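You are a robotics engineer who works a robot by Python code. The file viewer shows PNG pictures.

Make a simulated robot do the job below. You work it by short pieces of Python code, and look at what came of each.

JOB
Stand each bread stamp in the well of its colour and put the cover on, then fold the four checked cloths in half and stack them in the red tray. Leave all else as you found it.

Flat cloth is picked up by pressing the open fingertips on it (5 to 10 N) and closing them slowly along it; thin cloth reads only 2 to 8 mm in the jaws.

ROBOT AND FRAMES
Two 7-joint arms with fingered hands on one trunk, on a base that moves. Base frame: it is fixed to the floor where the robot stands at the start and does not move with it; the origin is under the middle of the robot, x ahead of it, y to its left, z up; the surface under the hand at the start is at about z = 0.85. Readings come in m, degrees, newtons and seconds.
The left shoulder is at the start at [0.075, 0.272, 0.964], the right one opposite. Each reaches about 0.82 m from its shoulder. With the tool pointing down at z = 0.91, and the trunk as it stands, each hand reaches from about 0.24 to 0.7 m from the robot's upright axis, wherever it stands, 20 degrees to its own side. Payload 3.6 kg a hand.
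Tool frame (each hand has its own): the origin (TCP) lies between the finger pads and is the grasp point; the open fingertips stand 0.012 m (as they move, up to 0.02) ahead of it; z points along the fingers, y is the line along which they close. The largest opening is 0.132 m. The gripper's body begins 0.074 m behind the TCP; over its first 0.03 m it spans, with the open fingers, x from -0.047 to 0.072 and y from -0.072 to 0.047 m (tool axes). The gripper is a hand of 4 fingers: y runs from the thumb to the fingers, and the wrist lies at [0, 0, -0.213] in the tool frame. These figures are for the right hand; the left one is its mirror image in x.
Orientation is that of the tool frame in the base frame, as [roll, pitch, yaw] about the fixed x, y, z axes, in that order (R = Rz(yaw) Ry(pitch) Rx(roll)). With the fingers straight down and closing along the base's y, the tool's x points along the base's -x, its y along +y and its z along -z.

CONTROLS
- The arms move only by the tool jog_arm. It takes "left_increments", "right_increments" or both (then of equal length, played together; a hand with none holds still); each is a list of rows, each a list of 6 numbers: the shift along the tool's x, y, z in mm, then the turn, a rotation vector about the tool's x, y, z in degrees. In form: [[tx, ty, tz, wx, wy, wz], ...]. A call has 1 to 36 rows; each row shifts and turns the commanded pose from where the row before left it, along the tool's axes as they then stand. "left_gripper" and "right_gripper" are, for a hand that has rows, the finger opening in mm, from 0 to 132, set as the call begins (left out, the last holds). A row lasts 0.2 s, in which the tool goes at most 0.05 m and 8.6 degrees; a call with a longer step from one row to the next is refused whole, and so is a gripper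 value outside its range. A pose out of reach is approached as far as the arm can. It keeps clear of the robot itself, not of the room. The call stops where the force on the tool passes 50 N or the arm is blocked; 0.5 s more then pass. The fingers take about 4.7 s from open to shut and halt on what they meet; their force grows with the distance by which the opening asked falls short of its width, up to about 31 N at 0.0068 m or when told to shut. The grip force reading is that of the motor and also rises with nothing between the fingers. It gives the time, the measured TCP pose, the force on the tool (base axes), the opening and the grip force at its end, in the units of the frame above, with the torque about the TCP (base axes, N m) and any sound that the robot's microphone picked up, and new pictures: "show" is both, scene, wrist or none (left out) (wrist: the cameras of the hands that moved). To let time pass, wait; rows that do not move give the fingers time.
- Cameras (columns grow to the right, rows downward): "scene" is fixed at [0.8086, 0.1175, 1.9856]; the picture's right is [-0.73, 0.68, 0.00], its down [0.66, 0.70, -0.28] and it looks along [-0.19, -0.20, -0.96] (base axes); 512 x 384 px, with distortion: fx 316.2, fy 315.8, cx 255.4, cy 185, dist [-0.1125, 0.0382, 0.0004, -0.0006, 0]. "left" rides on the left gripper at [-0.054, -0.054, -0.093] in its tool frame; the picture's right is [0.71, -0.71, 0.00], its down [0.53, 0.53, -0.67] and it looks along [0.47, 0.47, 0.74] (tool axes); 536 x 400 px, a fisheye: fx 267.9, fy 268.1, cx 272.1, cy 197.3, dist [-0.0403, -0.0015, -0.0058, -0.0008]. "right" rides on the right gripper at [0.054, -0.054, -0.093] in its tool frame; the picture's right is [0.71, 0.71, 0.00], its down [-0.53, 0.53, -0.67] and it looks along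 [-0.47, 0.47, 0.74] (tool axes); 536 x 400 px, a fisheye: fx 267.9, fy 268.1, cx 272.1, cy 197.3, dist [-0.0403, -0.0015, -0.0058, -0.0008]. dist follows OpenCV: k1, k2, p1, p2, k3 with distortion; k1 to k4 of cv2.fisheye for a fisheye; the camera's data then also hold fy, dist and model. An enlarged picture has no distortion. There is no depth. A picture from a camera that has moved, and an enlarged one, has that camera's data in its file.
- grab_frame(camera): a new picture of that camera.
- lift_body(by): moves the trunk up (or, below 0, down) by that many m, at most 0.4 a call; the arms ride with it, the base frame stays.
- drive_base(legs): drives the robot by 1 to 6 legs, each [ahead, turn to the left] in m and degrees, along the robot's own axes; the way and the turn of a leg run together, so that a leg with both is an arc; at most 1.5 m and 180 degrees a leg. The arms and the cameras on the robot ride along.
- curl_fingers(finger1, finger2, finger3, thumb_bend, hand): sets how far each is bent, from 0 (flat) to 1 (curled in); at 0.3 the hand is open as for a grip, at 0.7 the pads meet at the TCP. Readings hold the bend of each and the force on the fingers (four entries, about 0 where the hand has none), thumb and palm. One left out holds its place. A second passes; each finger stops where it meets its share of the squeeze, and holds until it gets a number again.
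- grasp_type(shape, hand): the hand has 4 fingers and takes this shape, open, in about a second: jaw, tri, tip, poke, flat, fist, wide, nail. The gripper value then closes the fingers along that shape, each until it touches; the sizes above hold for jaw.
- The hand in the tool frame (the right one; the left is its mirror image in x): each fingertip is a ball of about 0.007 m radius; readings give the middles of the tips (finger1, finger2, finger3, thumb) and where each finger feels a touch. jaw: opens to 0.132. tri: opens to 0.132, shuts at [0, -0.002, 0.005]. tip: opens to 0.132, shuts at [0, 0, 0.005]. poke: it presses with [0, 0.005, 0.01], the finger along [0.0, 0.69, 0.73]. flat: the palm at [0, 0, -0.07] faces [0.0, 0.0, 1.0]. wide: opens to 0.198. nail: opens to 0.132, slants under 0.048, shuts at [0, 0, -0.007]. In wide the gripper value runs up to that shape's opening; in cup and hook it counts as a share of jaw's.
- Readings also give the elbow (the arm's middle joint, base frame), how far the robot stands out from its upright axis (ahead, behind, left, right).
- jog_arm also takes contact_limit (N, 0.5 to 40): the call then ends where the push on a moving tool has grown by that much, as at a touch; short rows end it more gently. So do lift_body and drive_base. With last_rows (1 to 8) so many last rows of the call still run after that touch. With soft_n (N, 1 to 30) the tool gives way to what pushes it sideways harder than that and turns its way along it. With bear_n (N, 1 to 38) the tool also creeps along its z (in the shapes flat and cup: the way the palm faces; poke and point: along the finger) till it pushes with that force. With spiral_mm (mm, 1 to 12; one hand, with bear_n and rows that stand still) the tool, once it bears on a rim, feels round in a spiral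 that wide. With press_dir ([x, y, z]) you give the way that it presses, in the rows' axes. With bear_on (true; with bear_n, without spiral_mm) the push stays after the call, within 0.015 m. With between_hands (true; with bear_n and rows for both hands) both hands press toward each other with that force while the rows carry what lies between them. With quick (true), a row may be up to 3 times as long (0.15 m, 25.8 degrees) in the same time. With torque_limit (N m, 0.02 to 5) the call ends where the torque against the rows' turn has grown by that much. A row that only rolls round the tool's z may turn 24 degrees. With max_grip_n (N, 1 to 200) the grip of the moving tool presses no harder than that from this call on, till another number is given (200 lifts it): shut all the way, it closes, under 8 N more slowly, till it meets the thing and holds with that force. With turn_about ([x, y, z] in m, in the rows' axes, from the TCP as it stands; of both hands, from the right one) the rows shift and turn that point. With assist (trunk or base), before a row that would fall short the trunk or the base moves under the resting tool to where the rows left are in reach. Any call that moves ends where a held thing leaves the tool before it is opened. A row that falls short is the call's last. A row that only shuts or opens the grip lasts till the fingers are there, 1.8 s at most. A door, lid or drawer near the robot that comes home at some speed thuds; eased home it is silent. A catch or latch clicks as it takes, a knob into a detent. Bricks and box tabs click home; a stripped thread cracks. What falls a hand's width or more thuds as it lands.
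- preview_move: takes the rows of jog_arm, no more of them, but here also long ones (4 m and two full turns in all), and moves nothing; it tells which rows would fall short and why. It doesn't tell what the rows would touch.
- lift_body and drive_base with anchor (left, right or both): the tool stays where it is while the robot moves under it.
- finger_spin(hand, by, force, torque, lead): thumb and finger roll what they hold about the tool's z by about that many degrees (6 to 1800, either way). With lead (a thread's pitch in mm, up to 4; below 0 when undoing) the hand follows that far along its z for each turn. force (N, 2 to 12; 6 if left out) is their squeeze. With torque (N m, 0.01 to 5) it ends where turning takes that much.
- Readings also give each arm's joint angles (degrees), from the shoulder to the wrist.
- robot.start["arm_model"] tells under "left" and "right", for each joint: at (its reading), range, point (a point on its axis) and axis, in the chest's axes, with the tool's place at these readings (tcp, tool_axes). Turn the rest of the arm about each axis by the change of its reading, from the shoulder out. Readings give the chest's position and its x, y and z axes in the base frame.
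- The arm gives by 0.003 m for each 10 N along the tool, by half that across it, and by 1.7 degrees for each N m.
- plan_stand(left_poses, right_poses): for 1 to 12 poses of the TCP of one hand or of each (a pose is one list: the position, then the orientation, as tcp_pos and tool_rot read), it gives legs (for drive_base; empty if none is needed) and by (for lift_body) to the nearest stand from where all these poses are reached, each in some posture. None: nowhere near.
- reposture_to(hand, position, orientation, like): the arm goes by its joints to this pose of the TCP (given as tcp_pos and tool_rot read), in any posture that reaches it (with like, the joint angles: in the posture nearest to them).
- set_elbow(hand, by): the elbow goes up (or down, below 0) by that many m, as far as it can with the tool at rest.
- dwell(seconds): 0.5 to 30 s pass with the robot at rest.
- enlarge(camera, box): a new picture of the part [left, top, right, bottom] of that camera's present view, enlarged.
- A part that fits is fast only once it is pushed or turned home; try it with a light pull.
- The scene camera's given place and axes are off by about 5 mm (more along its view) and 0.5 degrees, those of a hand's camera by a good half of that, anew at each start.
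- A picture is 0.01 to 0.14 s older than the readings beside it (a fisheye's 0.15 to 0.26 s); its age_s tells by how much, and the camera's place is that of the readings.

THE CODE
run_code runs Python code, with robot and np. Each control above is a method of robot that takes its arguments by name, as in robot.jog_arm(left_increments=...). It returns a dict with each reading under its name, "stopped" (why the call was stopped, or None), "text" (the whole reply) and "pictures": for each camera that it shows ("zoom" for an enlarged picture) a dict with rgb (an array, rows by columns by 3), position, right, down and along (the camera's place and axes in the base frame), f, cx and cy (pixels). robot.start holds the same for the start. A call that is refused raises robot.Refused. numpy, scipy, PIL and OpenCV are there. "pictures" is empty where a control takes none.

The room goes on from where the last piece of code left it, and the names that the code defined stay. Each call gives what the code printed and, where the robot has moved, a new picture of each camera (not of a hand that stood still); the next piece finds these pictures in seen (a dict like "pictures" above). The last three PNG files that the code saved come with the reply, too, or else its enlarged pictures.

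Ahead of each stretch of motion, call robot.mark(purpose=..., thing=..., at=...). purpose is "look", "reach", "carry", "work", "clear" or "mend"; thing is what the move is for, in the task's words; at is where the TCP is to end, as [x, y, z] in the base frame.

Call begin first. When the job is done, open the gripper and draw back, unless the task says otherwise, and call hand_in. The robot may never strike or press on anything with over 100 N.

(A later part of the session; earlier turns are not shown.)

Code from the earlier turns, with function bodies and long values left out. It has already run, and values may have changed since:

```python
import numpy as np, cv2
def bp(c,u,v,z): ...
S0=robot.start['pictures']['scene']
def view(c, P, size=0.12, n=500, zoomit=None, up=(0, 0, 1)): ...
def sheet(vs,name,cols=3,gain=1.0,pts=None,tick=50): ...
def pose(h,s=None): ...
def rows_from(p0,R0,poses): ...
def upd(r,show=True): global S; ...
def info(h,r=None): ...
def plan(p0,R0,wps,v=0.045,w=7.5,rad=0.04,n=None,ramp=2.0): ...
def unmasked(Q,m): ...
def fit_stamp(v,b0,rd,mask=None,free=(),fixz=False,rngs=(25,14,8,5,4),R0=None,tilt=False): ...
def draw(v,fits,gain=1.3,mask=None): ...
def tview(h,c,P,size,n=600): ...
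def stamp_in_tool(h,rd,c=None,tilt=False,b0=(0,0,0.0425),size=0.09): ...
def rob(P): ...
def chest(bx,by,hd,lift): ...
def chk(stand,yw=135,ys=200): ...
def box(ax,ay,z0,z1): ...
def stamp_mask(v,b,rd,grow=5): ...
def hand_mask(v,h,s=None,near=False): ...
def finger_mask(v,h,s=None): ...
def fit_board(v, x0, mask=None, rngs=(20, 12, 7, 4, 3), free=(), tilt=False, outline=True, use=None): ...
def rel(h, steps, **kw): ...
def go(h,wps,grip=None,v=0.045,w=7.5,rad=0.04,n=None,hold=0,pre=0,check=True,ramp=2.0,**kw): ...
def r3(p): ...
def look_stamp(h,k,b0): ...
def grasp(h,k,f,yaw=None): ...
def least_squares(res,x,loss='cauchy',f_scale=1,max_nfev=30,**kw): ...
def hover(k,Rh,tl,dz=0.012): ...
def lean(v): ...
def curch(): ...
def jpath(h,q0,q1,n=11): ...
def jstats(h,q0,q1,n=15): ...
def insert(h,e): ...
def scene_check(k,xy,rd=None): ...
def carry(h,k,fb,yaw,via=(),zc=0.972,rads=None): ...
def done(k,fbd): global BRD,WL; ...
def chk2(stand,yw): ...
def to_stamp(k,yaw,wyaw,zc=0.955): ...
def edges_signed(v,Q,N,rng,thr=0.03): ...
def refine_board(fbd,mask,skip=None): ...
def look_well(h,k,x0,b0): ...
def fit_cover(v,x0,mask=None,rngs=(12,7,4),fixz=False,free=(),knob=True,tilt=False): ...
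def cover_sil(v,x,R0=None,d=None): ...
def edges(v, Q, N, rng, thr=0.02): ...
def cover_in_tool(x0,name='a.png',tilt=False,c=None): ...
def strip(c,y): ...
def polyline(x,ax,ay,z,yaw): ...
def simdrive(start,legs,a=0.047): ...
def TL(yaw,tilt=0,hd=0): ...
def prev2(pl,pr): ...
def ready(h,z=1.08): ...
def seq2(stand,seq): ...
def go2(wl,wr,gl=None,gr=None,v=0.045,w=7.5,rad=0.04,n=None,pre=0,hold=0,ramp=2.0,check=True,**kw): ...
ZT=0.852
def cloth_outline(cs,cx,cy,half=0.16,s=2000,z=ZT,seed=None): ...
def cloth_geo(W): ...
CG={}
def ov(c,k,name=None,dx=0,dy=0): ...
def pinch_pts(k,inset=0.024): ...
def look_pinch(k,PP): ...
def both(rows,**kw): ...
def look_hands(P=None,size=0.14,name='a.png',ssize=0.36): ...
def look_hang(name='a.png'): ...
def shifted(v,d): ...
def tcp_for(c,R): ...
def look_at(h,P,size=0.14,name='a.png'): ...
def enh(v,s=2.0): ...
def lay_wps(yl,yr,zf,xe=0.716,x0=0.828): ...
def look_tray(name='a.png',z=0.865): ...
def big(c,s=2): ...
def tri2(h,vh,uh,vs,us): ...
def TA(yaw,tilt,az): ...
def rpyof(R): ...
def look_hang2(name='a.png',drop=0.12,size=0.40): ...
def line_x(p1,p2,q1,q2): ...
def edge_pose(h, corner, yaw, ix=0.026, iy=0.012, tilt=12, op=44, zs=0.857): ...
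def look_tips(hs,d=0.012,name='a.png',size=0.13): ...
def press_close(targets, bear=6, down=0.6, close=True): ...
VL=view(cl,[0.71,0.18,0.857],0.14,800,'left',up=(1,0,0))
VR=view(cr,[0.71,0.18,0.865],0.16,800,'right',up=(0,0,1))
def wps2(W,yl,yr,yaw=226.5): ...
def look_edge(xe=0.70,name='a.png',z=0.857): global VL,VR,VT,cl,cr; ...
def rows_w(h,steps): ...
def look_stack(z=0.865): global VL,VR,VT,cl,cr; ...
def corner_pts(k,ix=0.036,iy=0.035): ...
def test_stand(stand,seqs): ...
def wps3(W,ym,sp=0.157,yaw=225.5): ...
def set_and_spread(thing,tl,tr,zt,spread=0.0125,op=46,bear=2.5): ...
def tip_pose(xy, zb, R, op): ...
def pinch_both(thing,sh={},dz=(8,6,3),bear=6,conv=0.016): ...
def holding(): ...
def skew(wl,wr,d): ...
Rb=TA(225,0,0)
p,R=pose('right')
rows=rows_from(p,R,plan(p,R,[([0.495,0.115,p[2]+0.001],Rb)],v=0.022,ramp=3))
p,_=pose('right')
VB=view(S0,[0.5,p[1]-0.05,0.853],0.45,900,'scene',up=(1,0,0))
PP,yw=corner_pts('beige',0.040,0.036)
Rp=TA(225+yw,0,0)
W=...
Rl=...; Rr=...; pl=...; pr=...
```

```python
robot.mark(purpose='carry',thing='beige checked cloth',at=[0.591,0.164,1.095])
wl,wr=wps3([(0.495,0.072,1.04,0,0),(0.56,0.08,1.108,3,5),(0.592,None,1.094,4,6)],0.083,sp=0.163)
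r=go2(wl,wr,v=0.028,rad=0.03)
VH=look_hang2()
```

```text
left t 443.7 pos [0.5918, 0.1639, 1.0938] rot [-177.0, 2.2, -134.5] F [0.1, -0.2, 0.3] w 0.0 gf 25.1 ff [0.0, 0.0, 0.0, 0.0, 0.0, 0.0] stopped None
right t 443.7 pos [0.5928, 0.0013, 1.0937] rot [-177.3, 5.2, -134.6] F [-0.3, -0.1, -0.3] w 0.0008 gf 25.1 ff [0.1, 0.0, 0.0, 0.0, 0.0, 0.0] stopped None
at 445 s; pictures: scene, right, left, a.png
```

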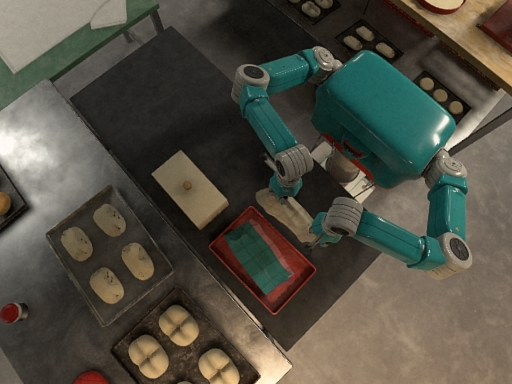

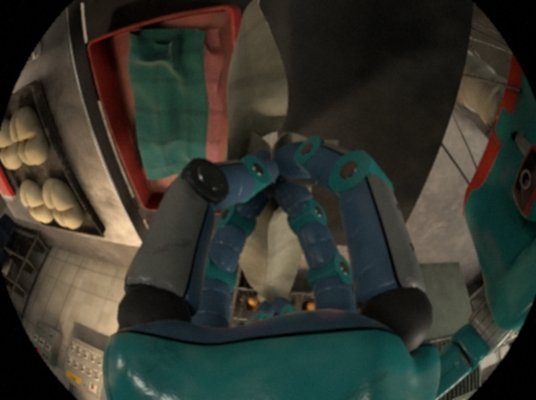

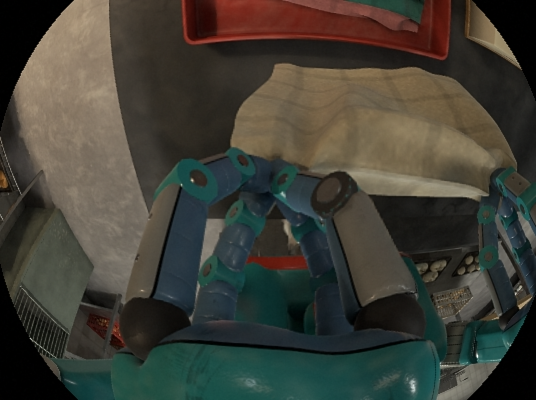

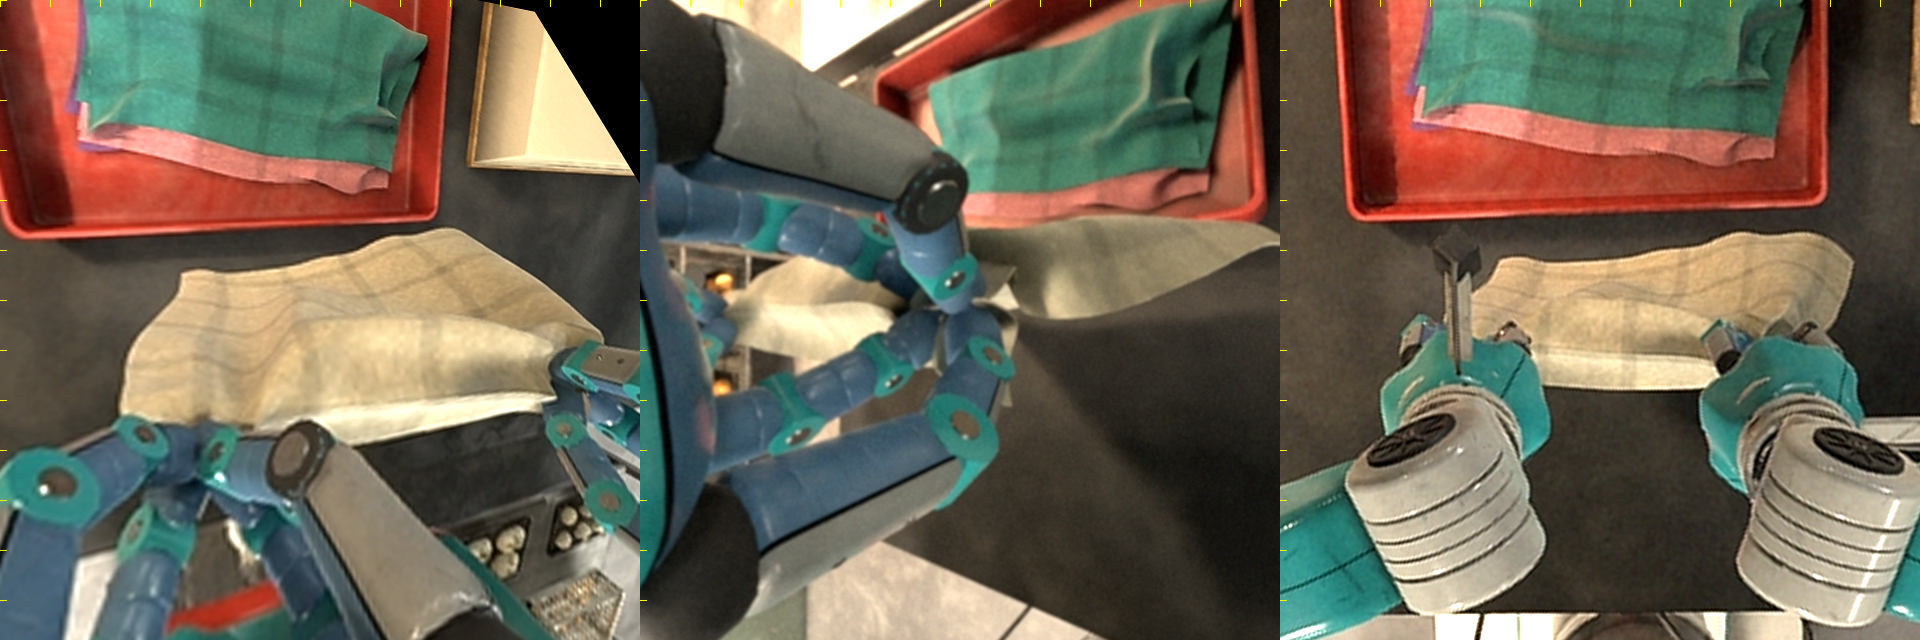

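```python
print('BL',tri2('left',VH[0],(181,272),VH[2],(1502-1280,258)))
cl=robot.grab_frame(camera='left')['pictures']['left']; cr=robot.grab_frame(camera='right')['pictures']['right']
pl,_=pose('left'); pr,_=pose('right')
V1=view(cl,[0.6,0.07,0.97],0.36,900,'left',up=(1,0,0)); V2=view(S0,[0.6,0.07,0.97],0.36,900,'scene',up=(1,0,0))
V3=view(cr,pl-[0,0,0.02],0.12,600,'right',up=(0,0,1)); V4=view(cl,pr-[0,0,0.02],0.12,600,'left',up=(0,0,1)); V5=view(cr,[0.6,-0.03,0.95],0.26,600,'right',up=(1,0,0))
sheet([enh(V1,1),enh(V2,1.5)],'a.png',cols=2,gain=1.2); sheet([V3,V4,V5],'b.png',cols=3,gain=1.9)
```

```text
BL (array([0.5953, 0.1482, 0.7654]), array([0.0001, 0.0001]))
at 445 s; pictures: a.png, b.png
```

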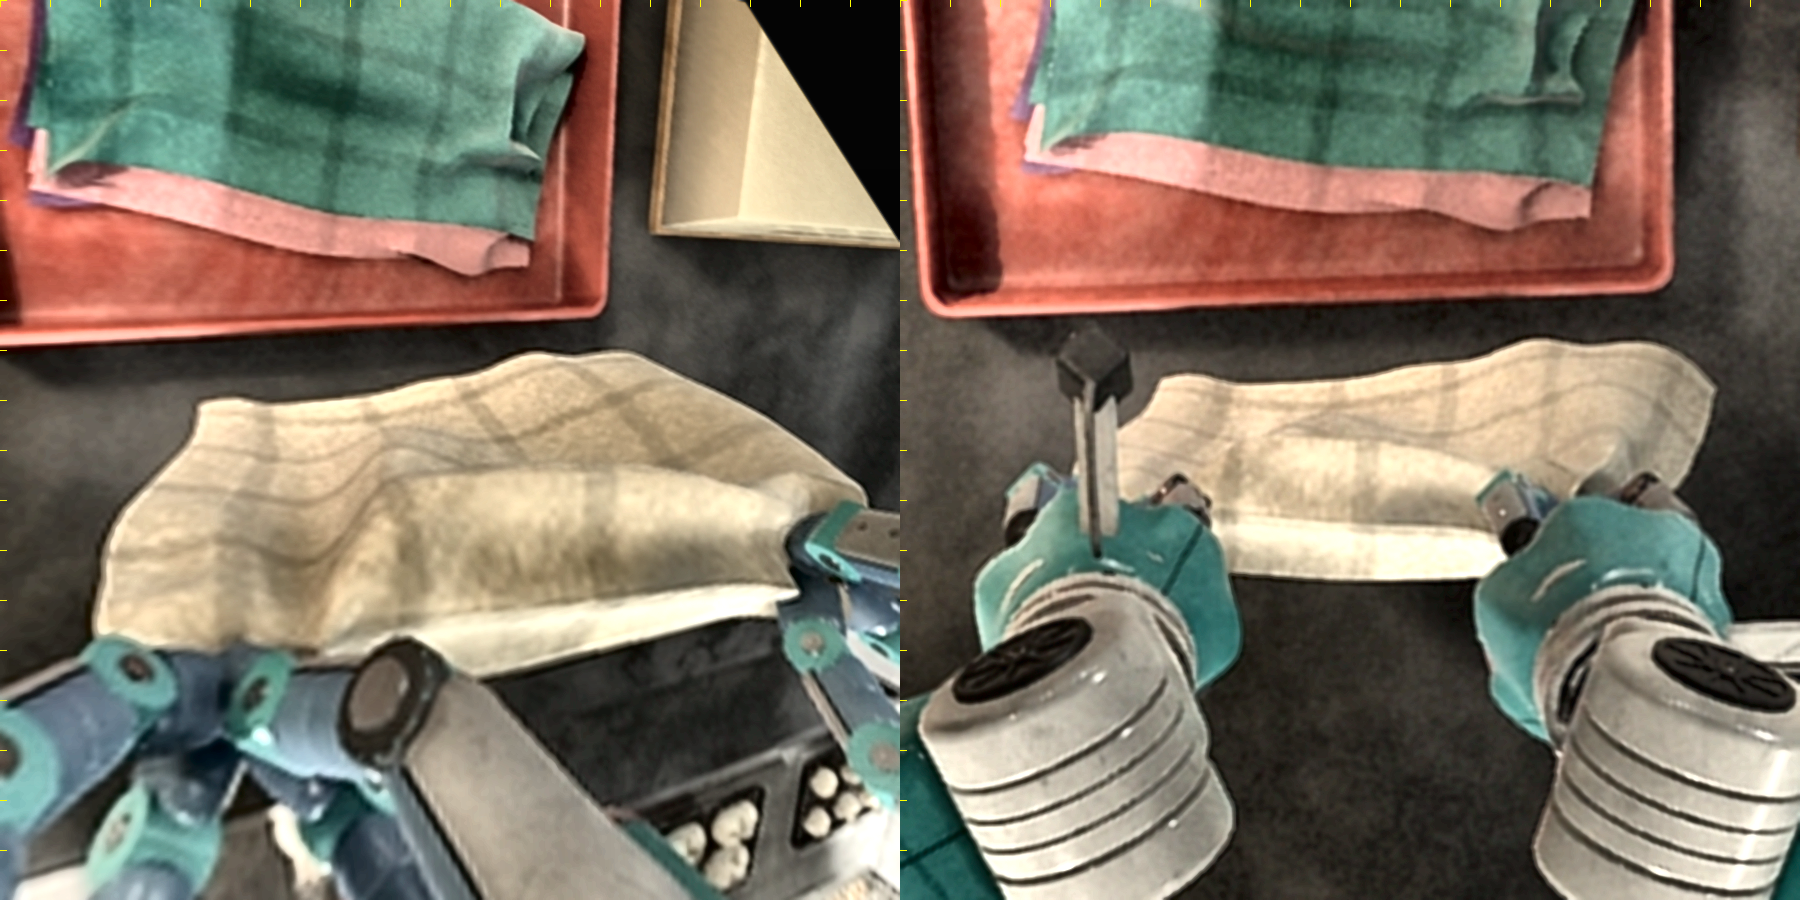

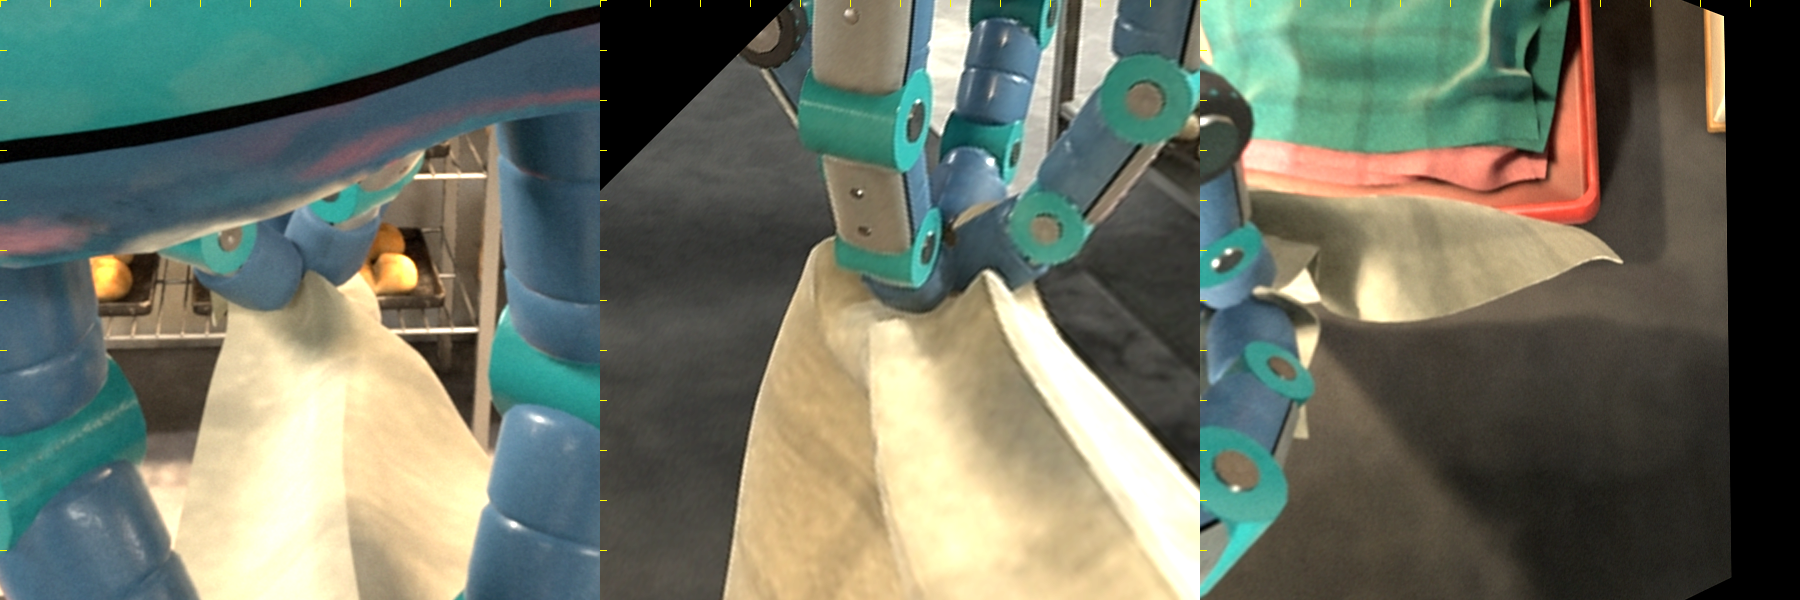

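```python
pl,Rl=pose('left'); pr,Rr=pose('right')
robot.mark(purpose='carry',thing='beige checked cloth',at=[0.592,0.168,1.112])
r=go2([(pl+[0,0.004,0.018],Rl)],[(pr+[0,0.004,-0.012],Rr)],v=0.008,hold=3)
cl=robot.grab_frame(camera='left')['pictures']['left']; cr=robot.grab_frame(camera='right')['pictures']['right']
V1=view(cl,[0.6,0.07,0.97],0.36,900,'left',up=(1,0,0)); V2=view(S0,[0.6,0.07,0.97],0.36,900,'scene',up=(1,0,0)); V5=view(cr,[0.6,-0.02,0.92],0.3,900,'right',up=(1,0,0))
sheet([enh(V1,1),enh(V2,1.5)],'a.png',cols=2,gain=1.2); sheet([V5],'b.png',cols=1,gain=1.9)
```

```text
left t 447.1 pos [0.5909, 0.1683, 1.1119] rot [-177.0, 2.2, -134.5] F [-0.1, -0.3, 0.2] w 0.0 gf 24.6 ff [0.0, 0.1, 0.0, 0.0, 0.0, 0.1] stopped None
right t 447.1 pos [0.5929, 0.0053, 1.0821] rot [-177.3, 5.2, -134.6] F [-0.2, 0.3, -0.1] w 0.0008 gf 25.0 ff [0.1, 0.0, 0.1, 0.0, 0.1, 0.0] stopped None
at 447 s; pictures: scene, right, left, a.png, b.png
```

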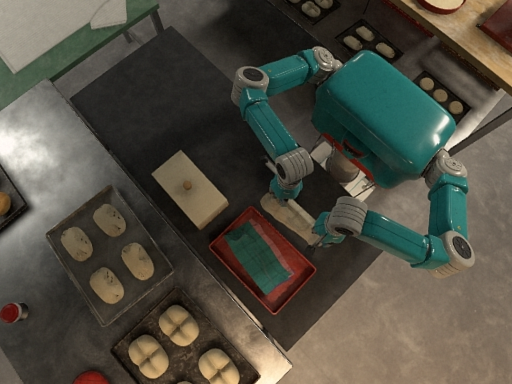

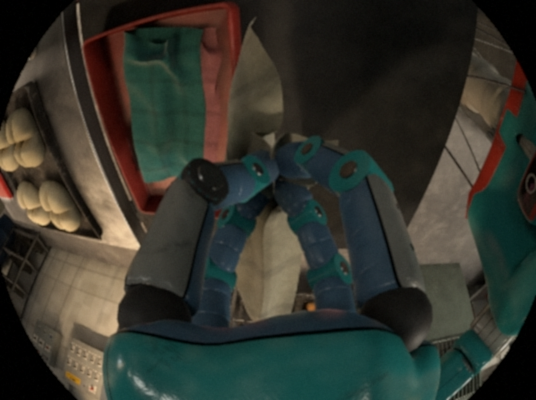

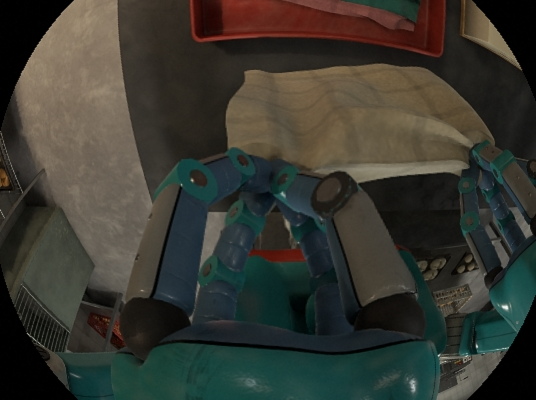

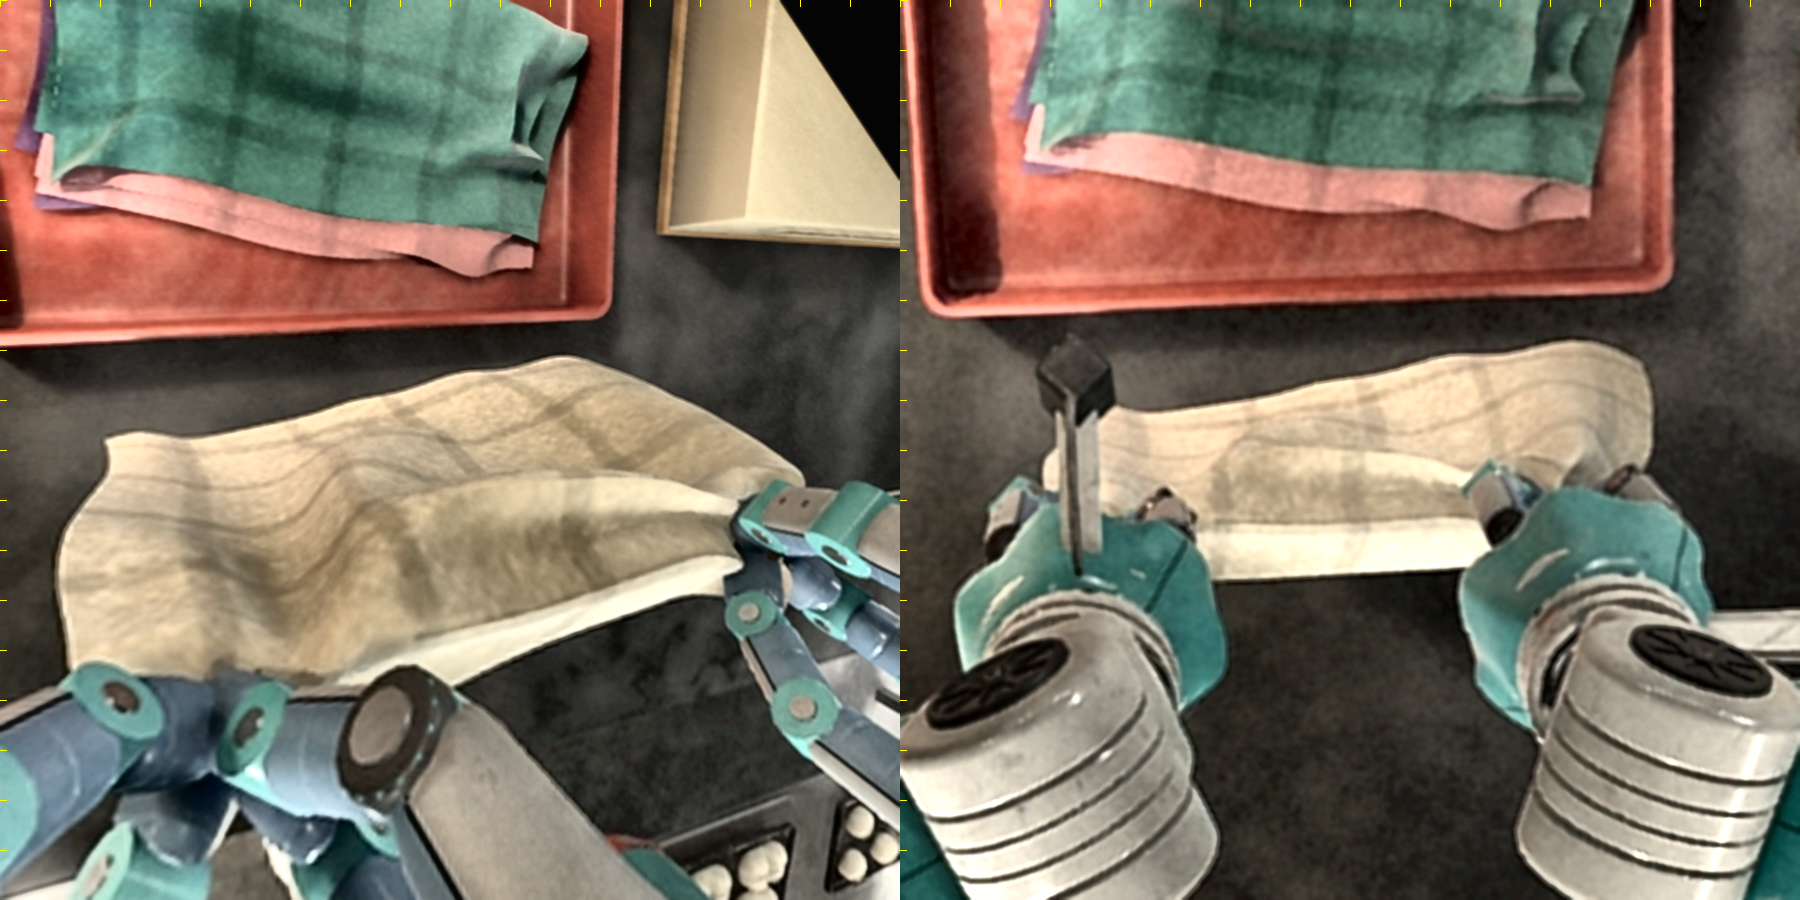

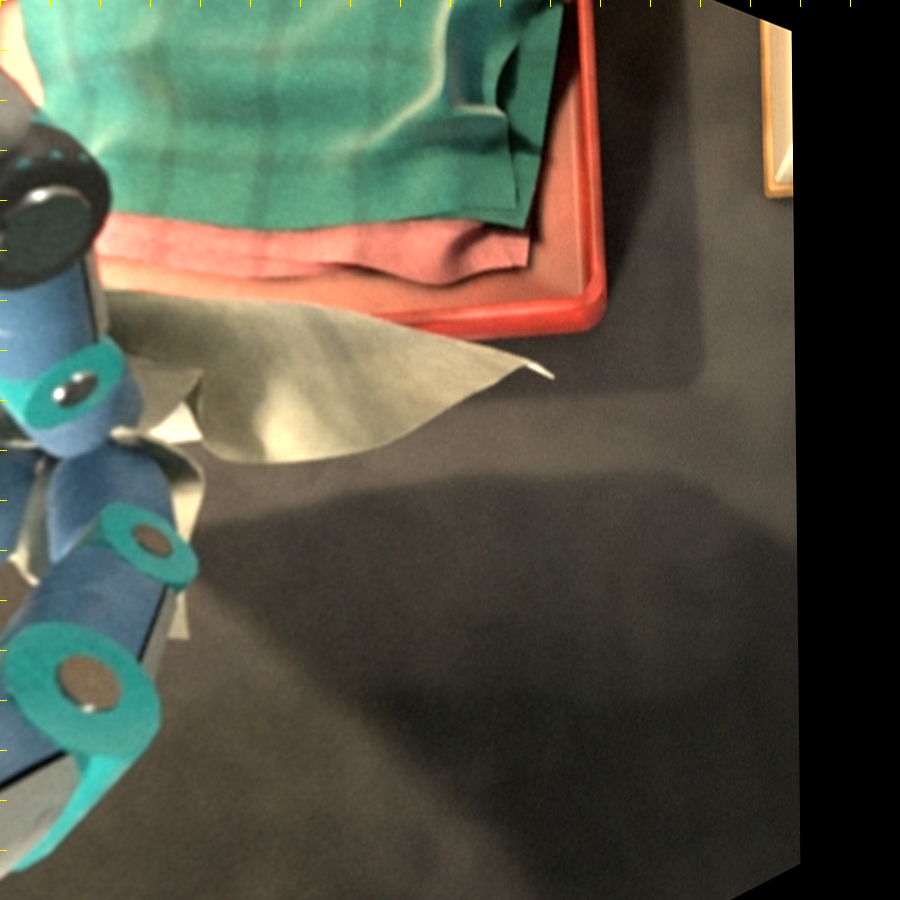

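```python
wl=[([x,0.175,z],TA(222,t,-10)) for x,z,t in ((0.69,1.042,9),(0.76,0.997,15),(0.797,0.976,19))]
wr=[([x,0.013,z],TA(222,t,20)) for x,z,t in ((0.672,1.014,12),(0.738,0.974,17),(0.772,0.958,20))]
robot.mark(purpose='work',thing='beige checked cloth',at=[float(x) for x in wl[-1][0]])
r=go2(wl,wr,v=0.02,rad=0.03,hold=2)
look_edge(0.70,z=0.866)
```

```text
left t 450.7 pos [0.7975, 0.1748, 0.9766] rot [-164.7, 11.8, -136.4] F [0.2, -0.1, -0.1] w 0.0 gf 24.5 ff [0.0, 0.0, 0.0, 0.0, 0.0, 0.0] stopped None
right t 450.7 pos [0.7727, 0.0131, 0.9578] rot [-172.0, 18.7, -136.6] F [-0.4, -0.1, -0.3] w 0.0008 gf 25.0 ff [0.1, 0.1, 0.1, 0.1, 0.1, 0.1] stopped None
at 451 s; pictures: scene, right, left, a.png, b.png
```

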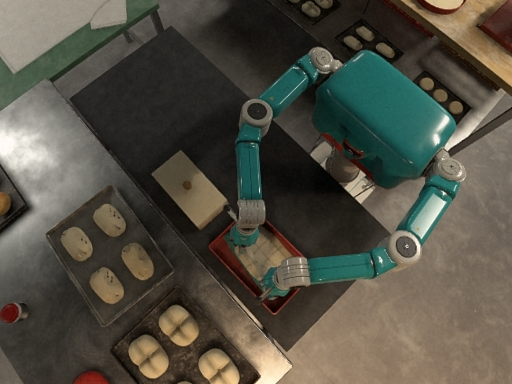

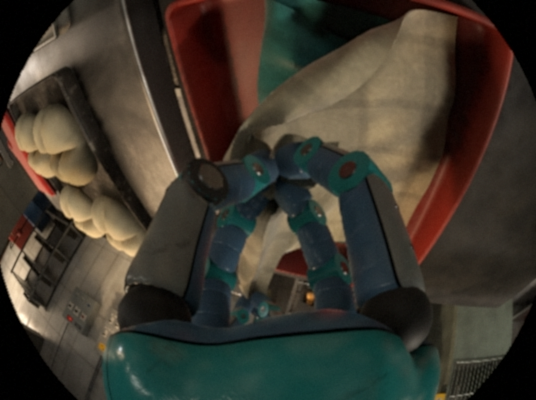

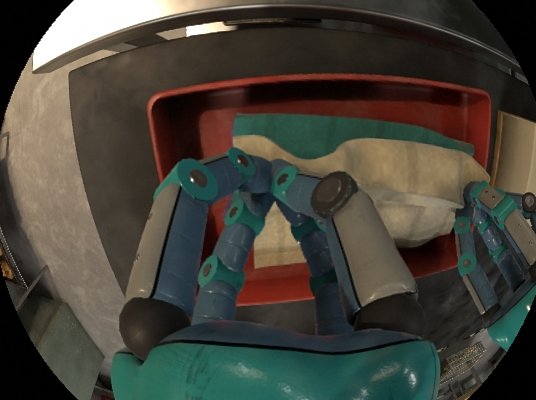

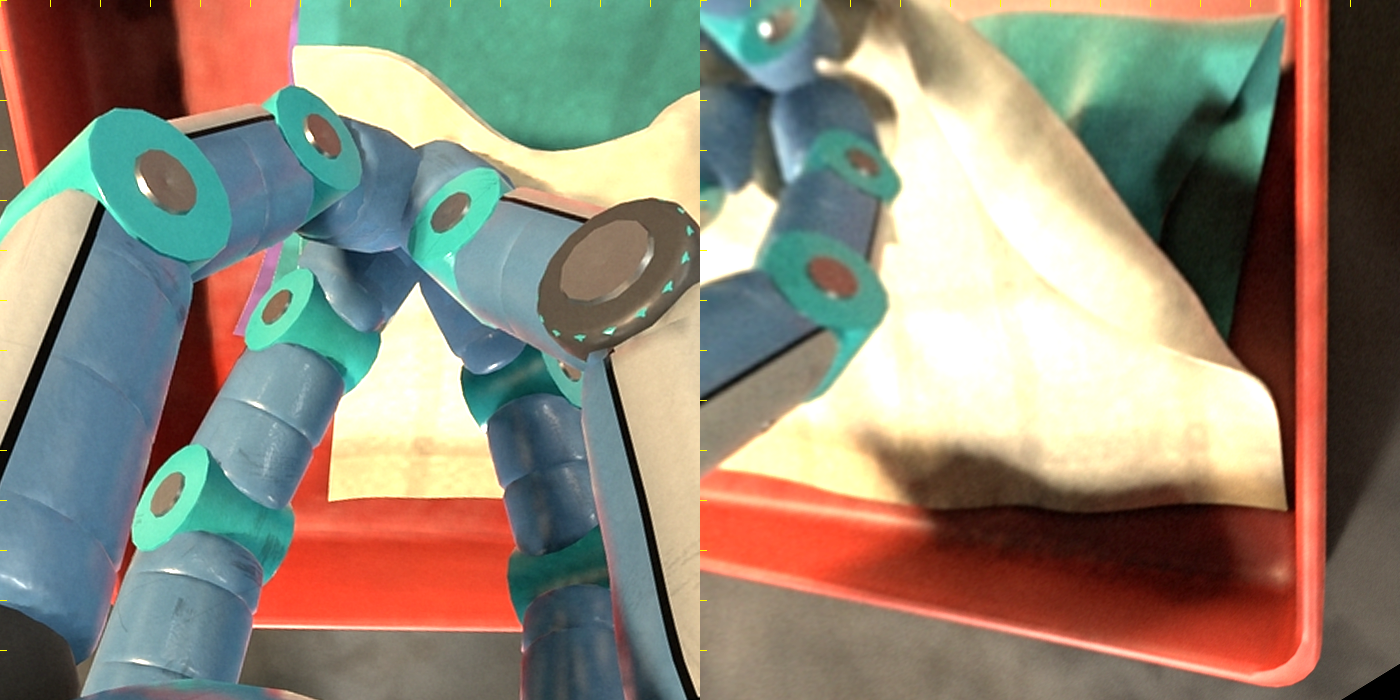

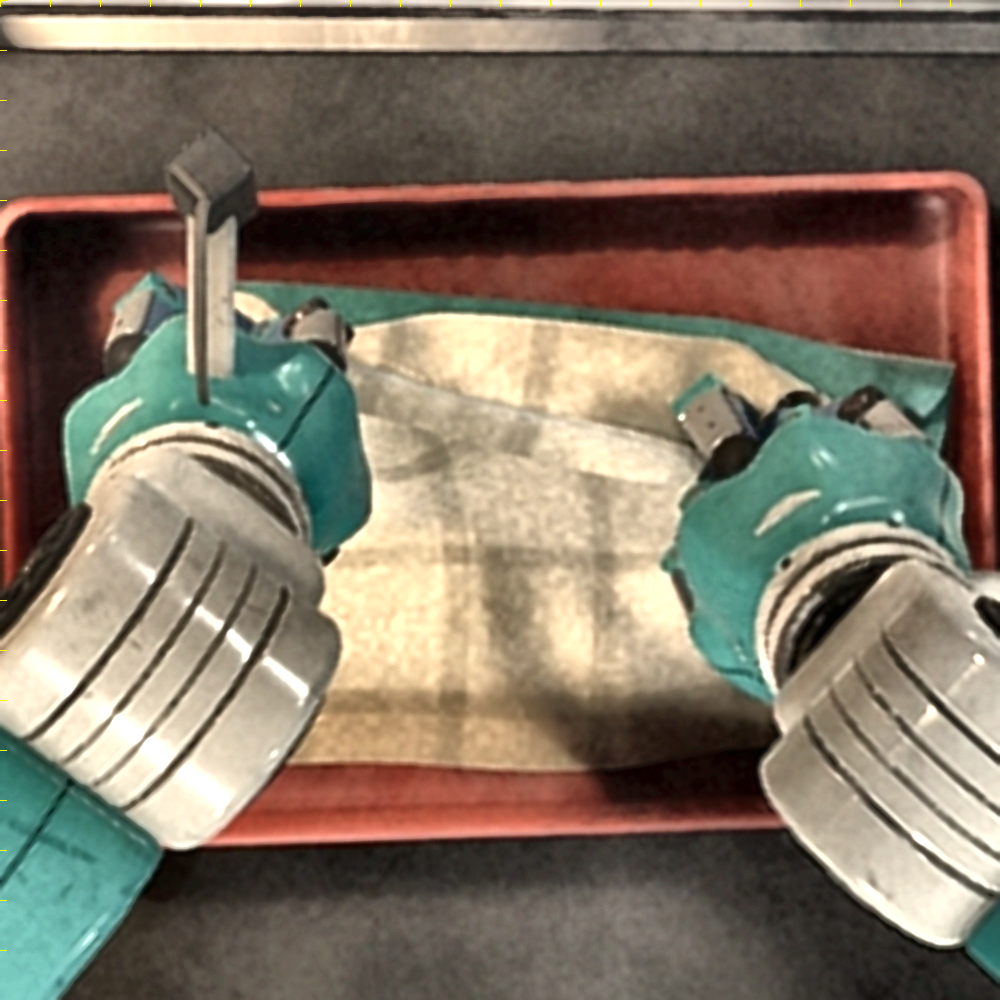

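```python
robot.mark(purpose='work',thing='beige checked cloth',at=[0.833,0.188,0.976])
r=go2([([0.833,0.188,0.976],TA(218,27,-10))],[([0.793,0.027,0.958],TA(218,23,22))],v=0.01,hold=2)
look_edge(0.70,z=0.866)
```

```text
left t 452.6 pos [0.8335, 0.1876, 0.9758] rot [-159.2, 17.5, -138.6] F [0.1, -0.2, -0.1] w 0.0 gf 24.8 ff [0.0, 0.0, 0.0, 0.1, 0.0, 0.1] stopped None
right t 452.6 pos [0.7931, 0.0265, 0.9584] rot [-173.8, 22.0, -141.0] F [-0.1, 0.0, -0.1] w 0.0008 gf 25.0 ff [0.0, 0.0, 0.0, 0.0, 0.1, 0.0] stopped None
at 453 s; pictures: scene, right, left, a.png, b.png
```

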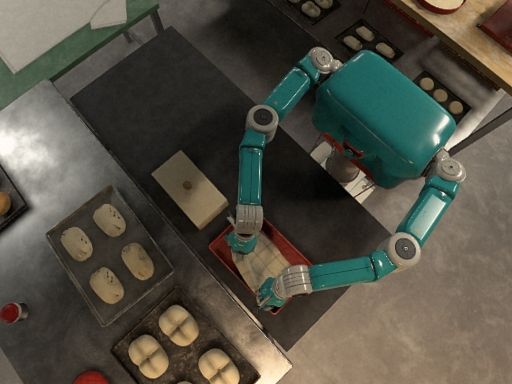

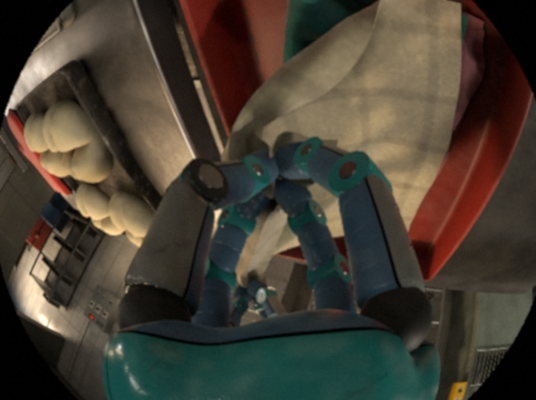

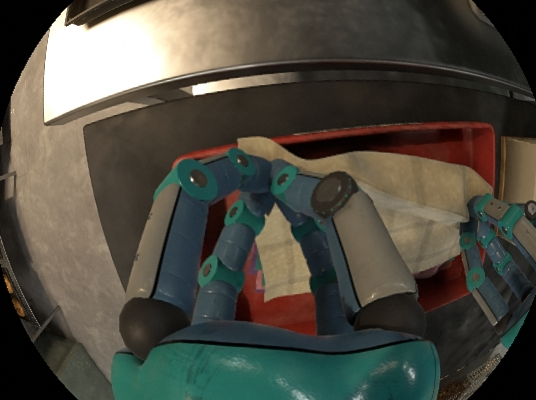

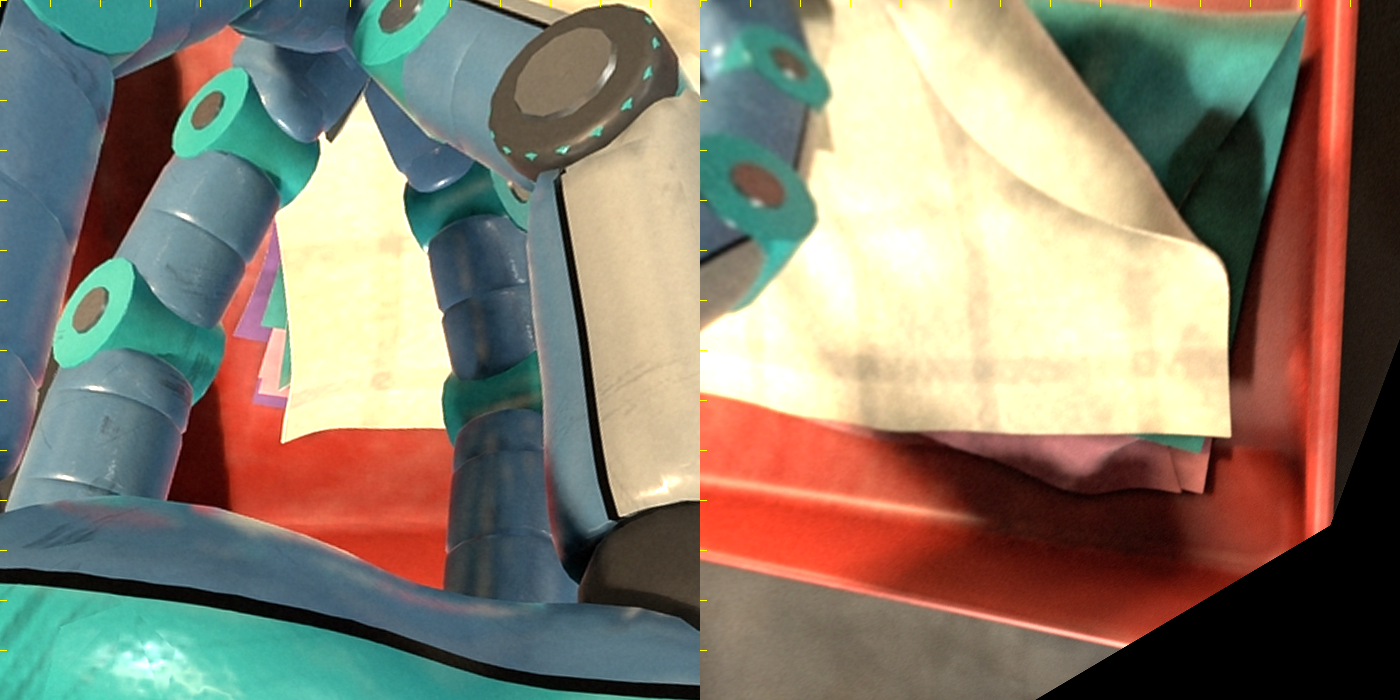

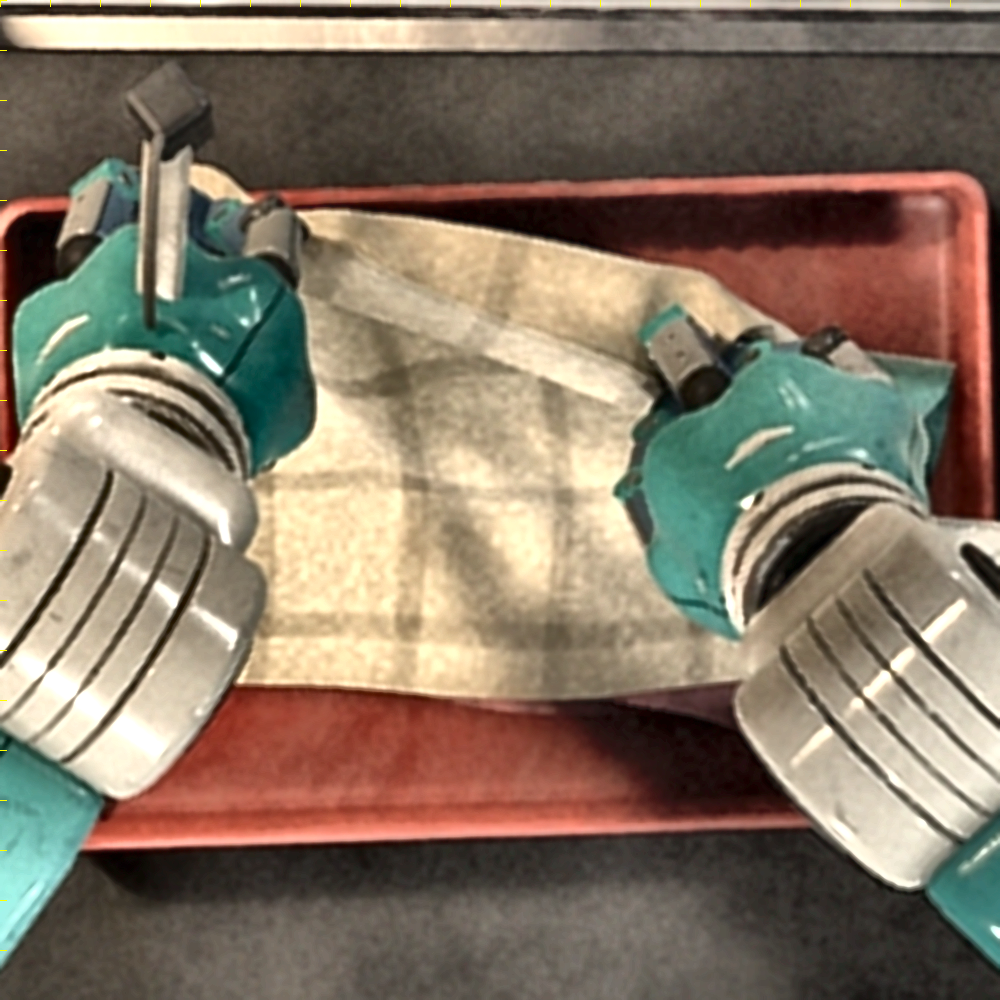

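```python
print('BL',bp(VL,283,443,0.862),'BR',bp(VR,1230-700,437,0.868))
robot.mark(purpose='work',thing='beige checked cloth',at=[0.738,0.172,0.905])
wl=[([0.822,0.183,0.945],TA(222,22,-10)),([0.785,0.175,0.925],TA(225,10,-10)),([0.738,0.170,0.905],TA(227,1,-10))]
wr=[([0.803,0.020,0.928],TA(222,24,22)),([0.785,0.011,0.914],TA(225,17,22)),([0.756,0.007,0.902],TA(227,10,22))]
r=go2(wl,wr,v=0.012,rad=0.015,hold=1)
look_edge(0.70,z=0.868)
```

```text
BL [0.68330787 0.21067682 0.862     ] BR [ 0.7005808  -0.05092239  0.868     ]
left t 455.8 pos [0.7383, 0.1712, 0.9047] rot [-179.0, 0.7, -133.1] F [0.1, 0.0, 0.2] w 0.0 gf 24.8 ff [0.1, 0.0, 0.0, 0.0, 0.1, 0.0] stopped None
right t 455.8 pos [0.7555, 0.0072, 0.9017] rot [-175.6, 9.1, -132.5] F [-0.5, -0.2, -0.3] w 0.0008 gf 25.2 ff [0.0, 0.0, 0.0, 0.0, 0.0, 0.0] stopped None
at 456 s; pictures: scene, right, left, a.png, b.png
```

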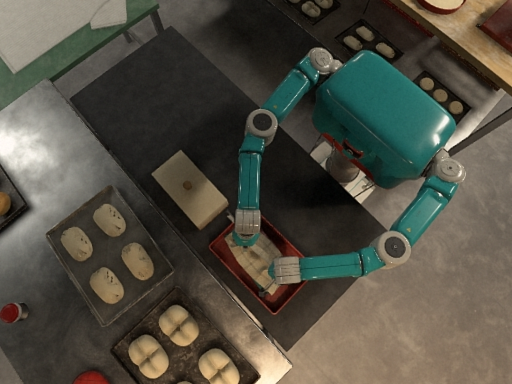

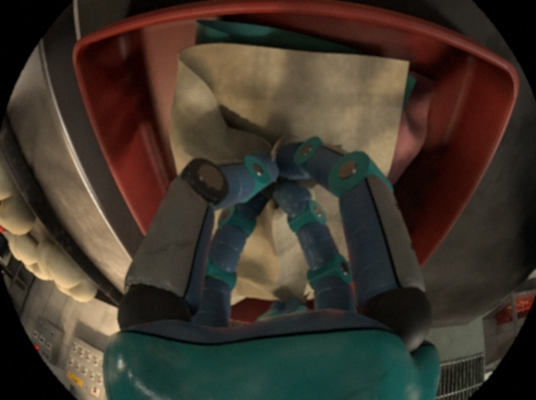

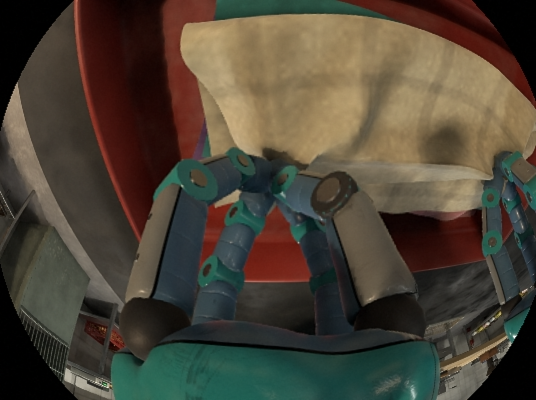

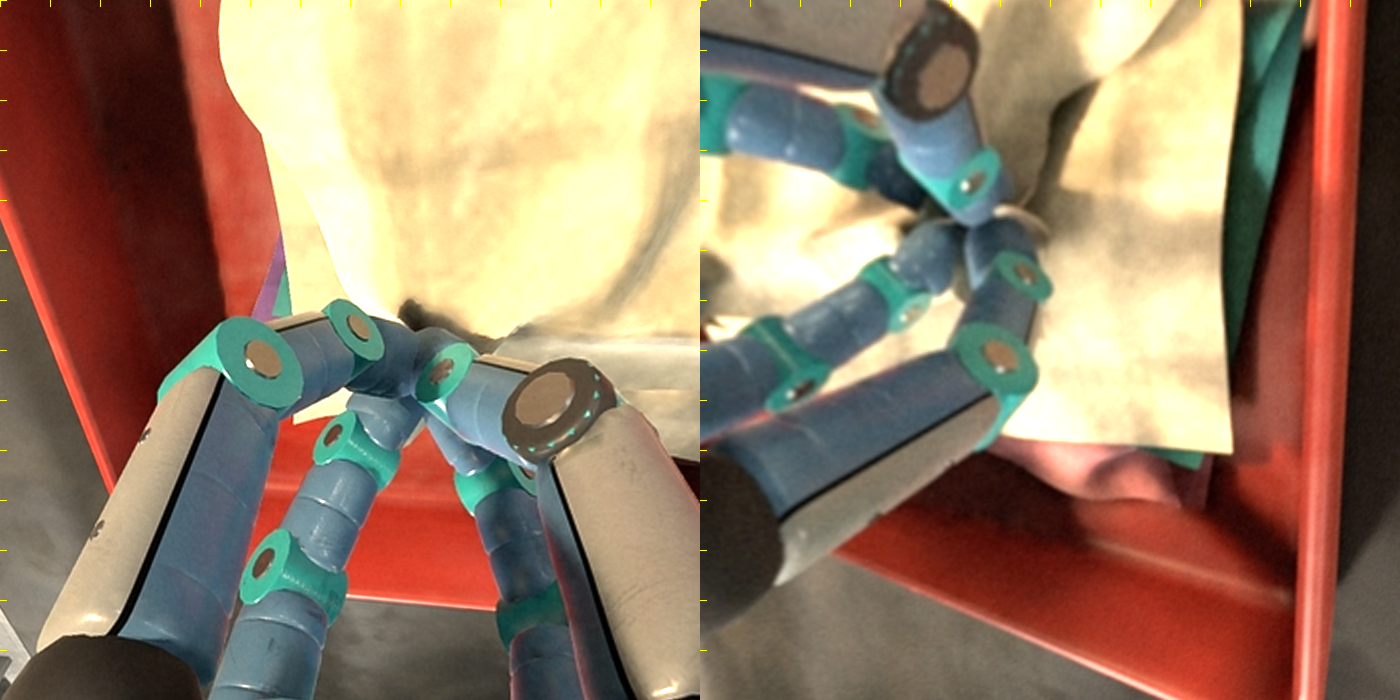

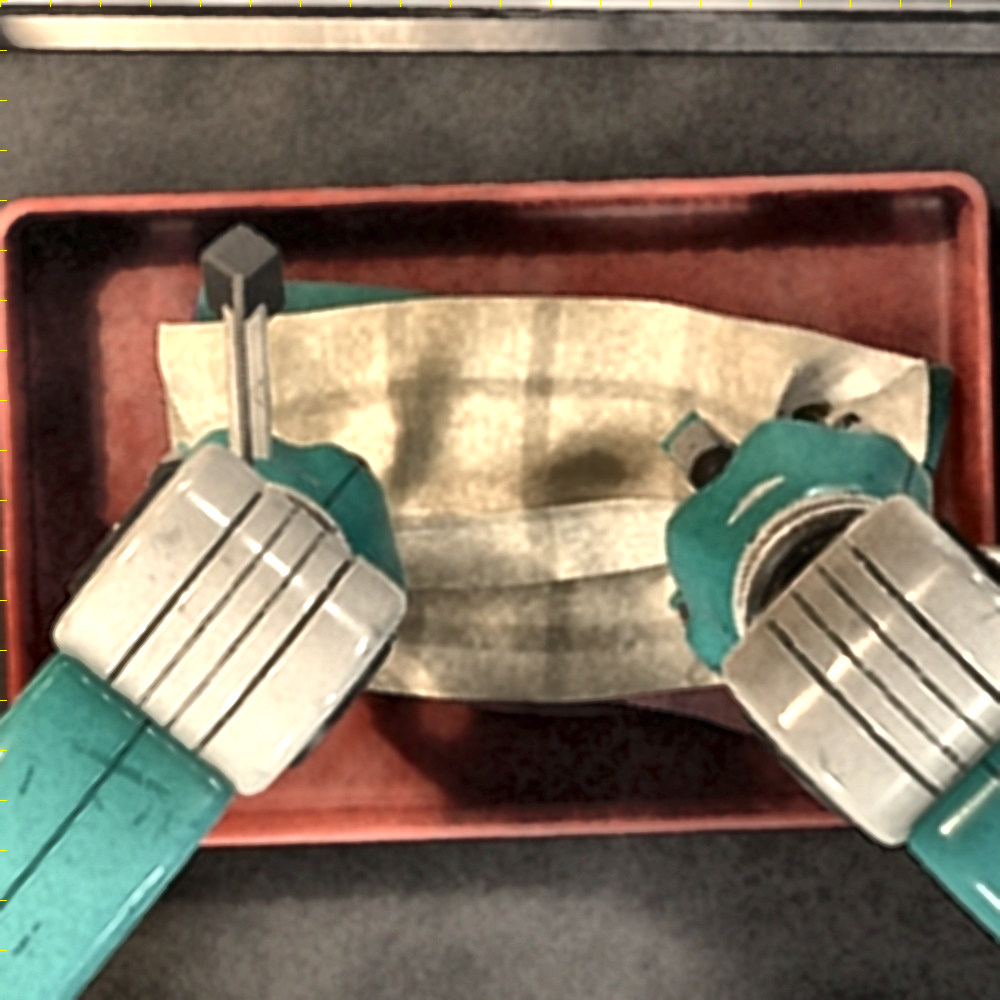

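```python
robot.mark(purpose='work',thing='beige checked cloth',at=[0.719,0.18,0.874])
r=go2([([0.719,0.168,0.895],TA(227,0,0))],[([0.737,0.001,0.895],TA(227,5,22))],v=0.008)
set_and_spread('beige checked cloth',[0.720,0.168],[0.738,0.001],0.875,spread=0.011,op=46,bear=1.6)
look_edge(0.70,z=0.868)
```

```text
left t 457.3 pos [0.7191, 0.1674, 0.8951] rot [179.9, -0.3, -133.1] F [0.0, -0.2, 0.3] w 0.0 gf 24.9 ff [0.1, 0.0, 0.0, 0.1, 0.0, 0.0] stopped None
right t 457.3 pos [0.737, 0.0008, 0.8949] rot [-177.7, 4.5, -132.9] F [-0.1, 0.1, -0.2] w 0.0005 gf 24.5 ff [0.1, 0.0, 0.0, 0.0, 0.0, 0.0] stopped None
left t 458.9 pos [0.7193, 0.1681, 0.8747] rot [179.9, -0.3, -133.1] F [0.0, -0.2, 0.7] w 0.0 gf 25.5 ff [0.1, 0.0, 0.0, 0.0, 0.1, 0.1] stopped None
right t 458.9 pos [0.7386, 0.0011, 0.8755] rot [-177.7, 4.5, -132.9] F [0.2, 0.0, 1.2] w 0.0008 gf 24.9 ff [0.1, 0.1, 0.0, 0.1, 0.1, 0.0] stopped None
left t 461.7 pos [0.719, 0.1786, 0.873] rot [179.9, -0.2, -133.2] F [-0.1, -0.5, 1.8] w 0.047 gf 0.0 ff [0.1, 0.1, 0.0, 0.0, 0.1, 0.1] stopped None
right t 461.7 pos [0.7391, -0.0089, 0.8715] rot [-177.7, 4.5, -132.9] F [-0.1, 1.1, 1.8] w 0.0316 gf 1.2 ff [0.0, 0.0, 0.0, 0.0, 0.1, 0.0] stopped None
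at 462 s; pictures: scene, right, left, a.png, b.png
```

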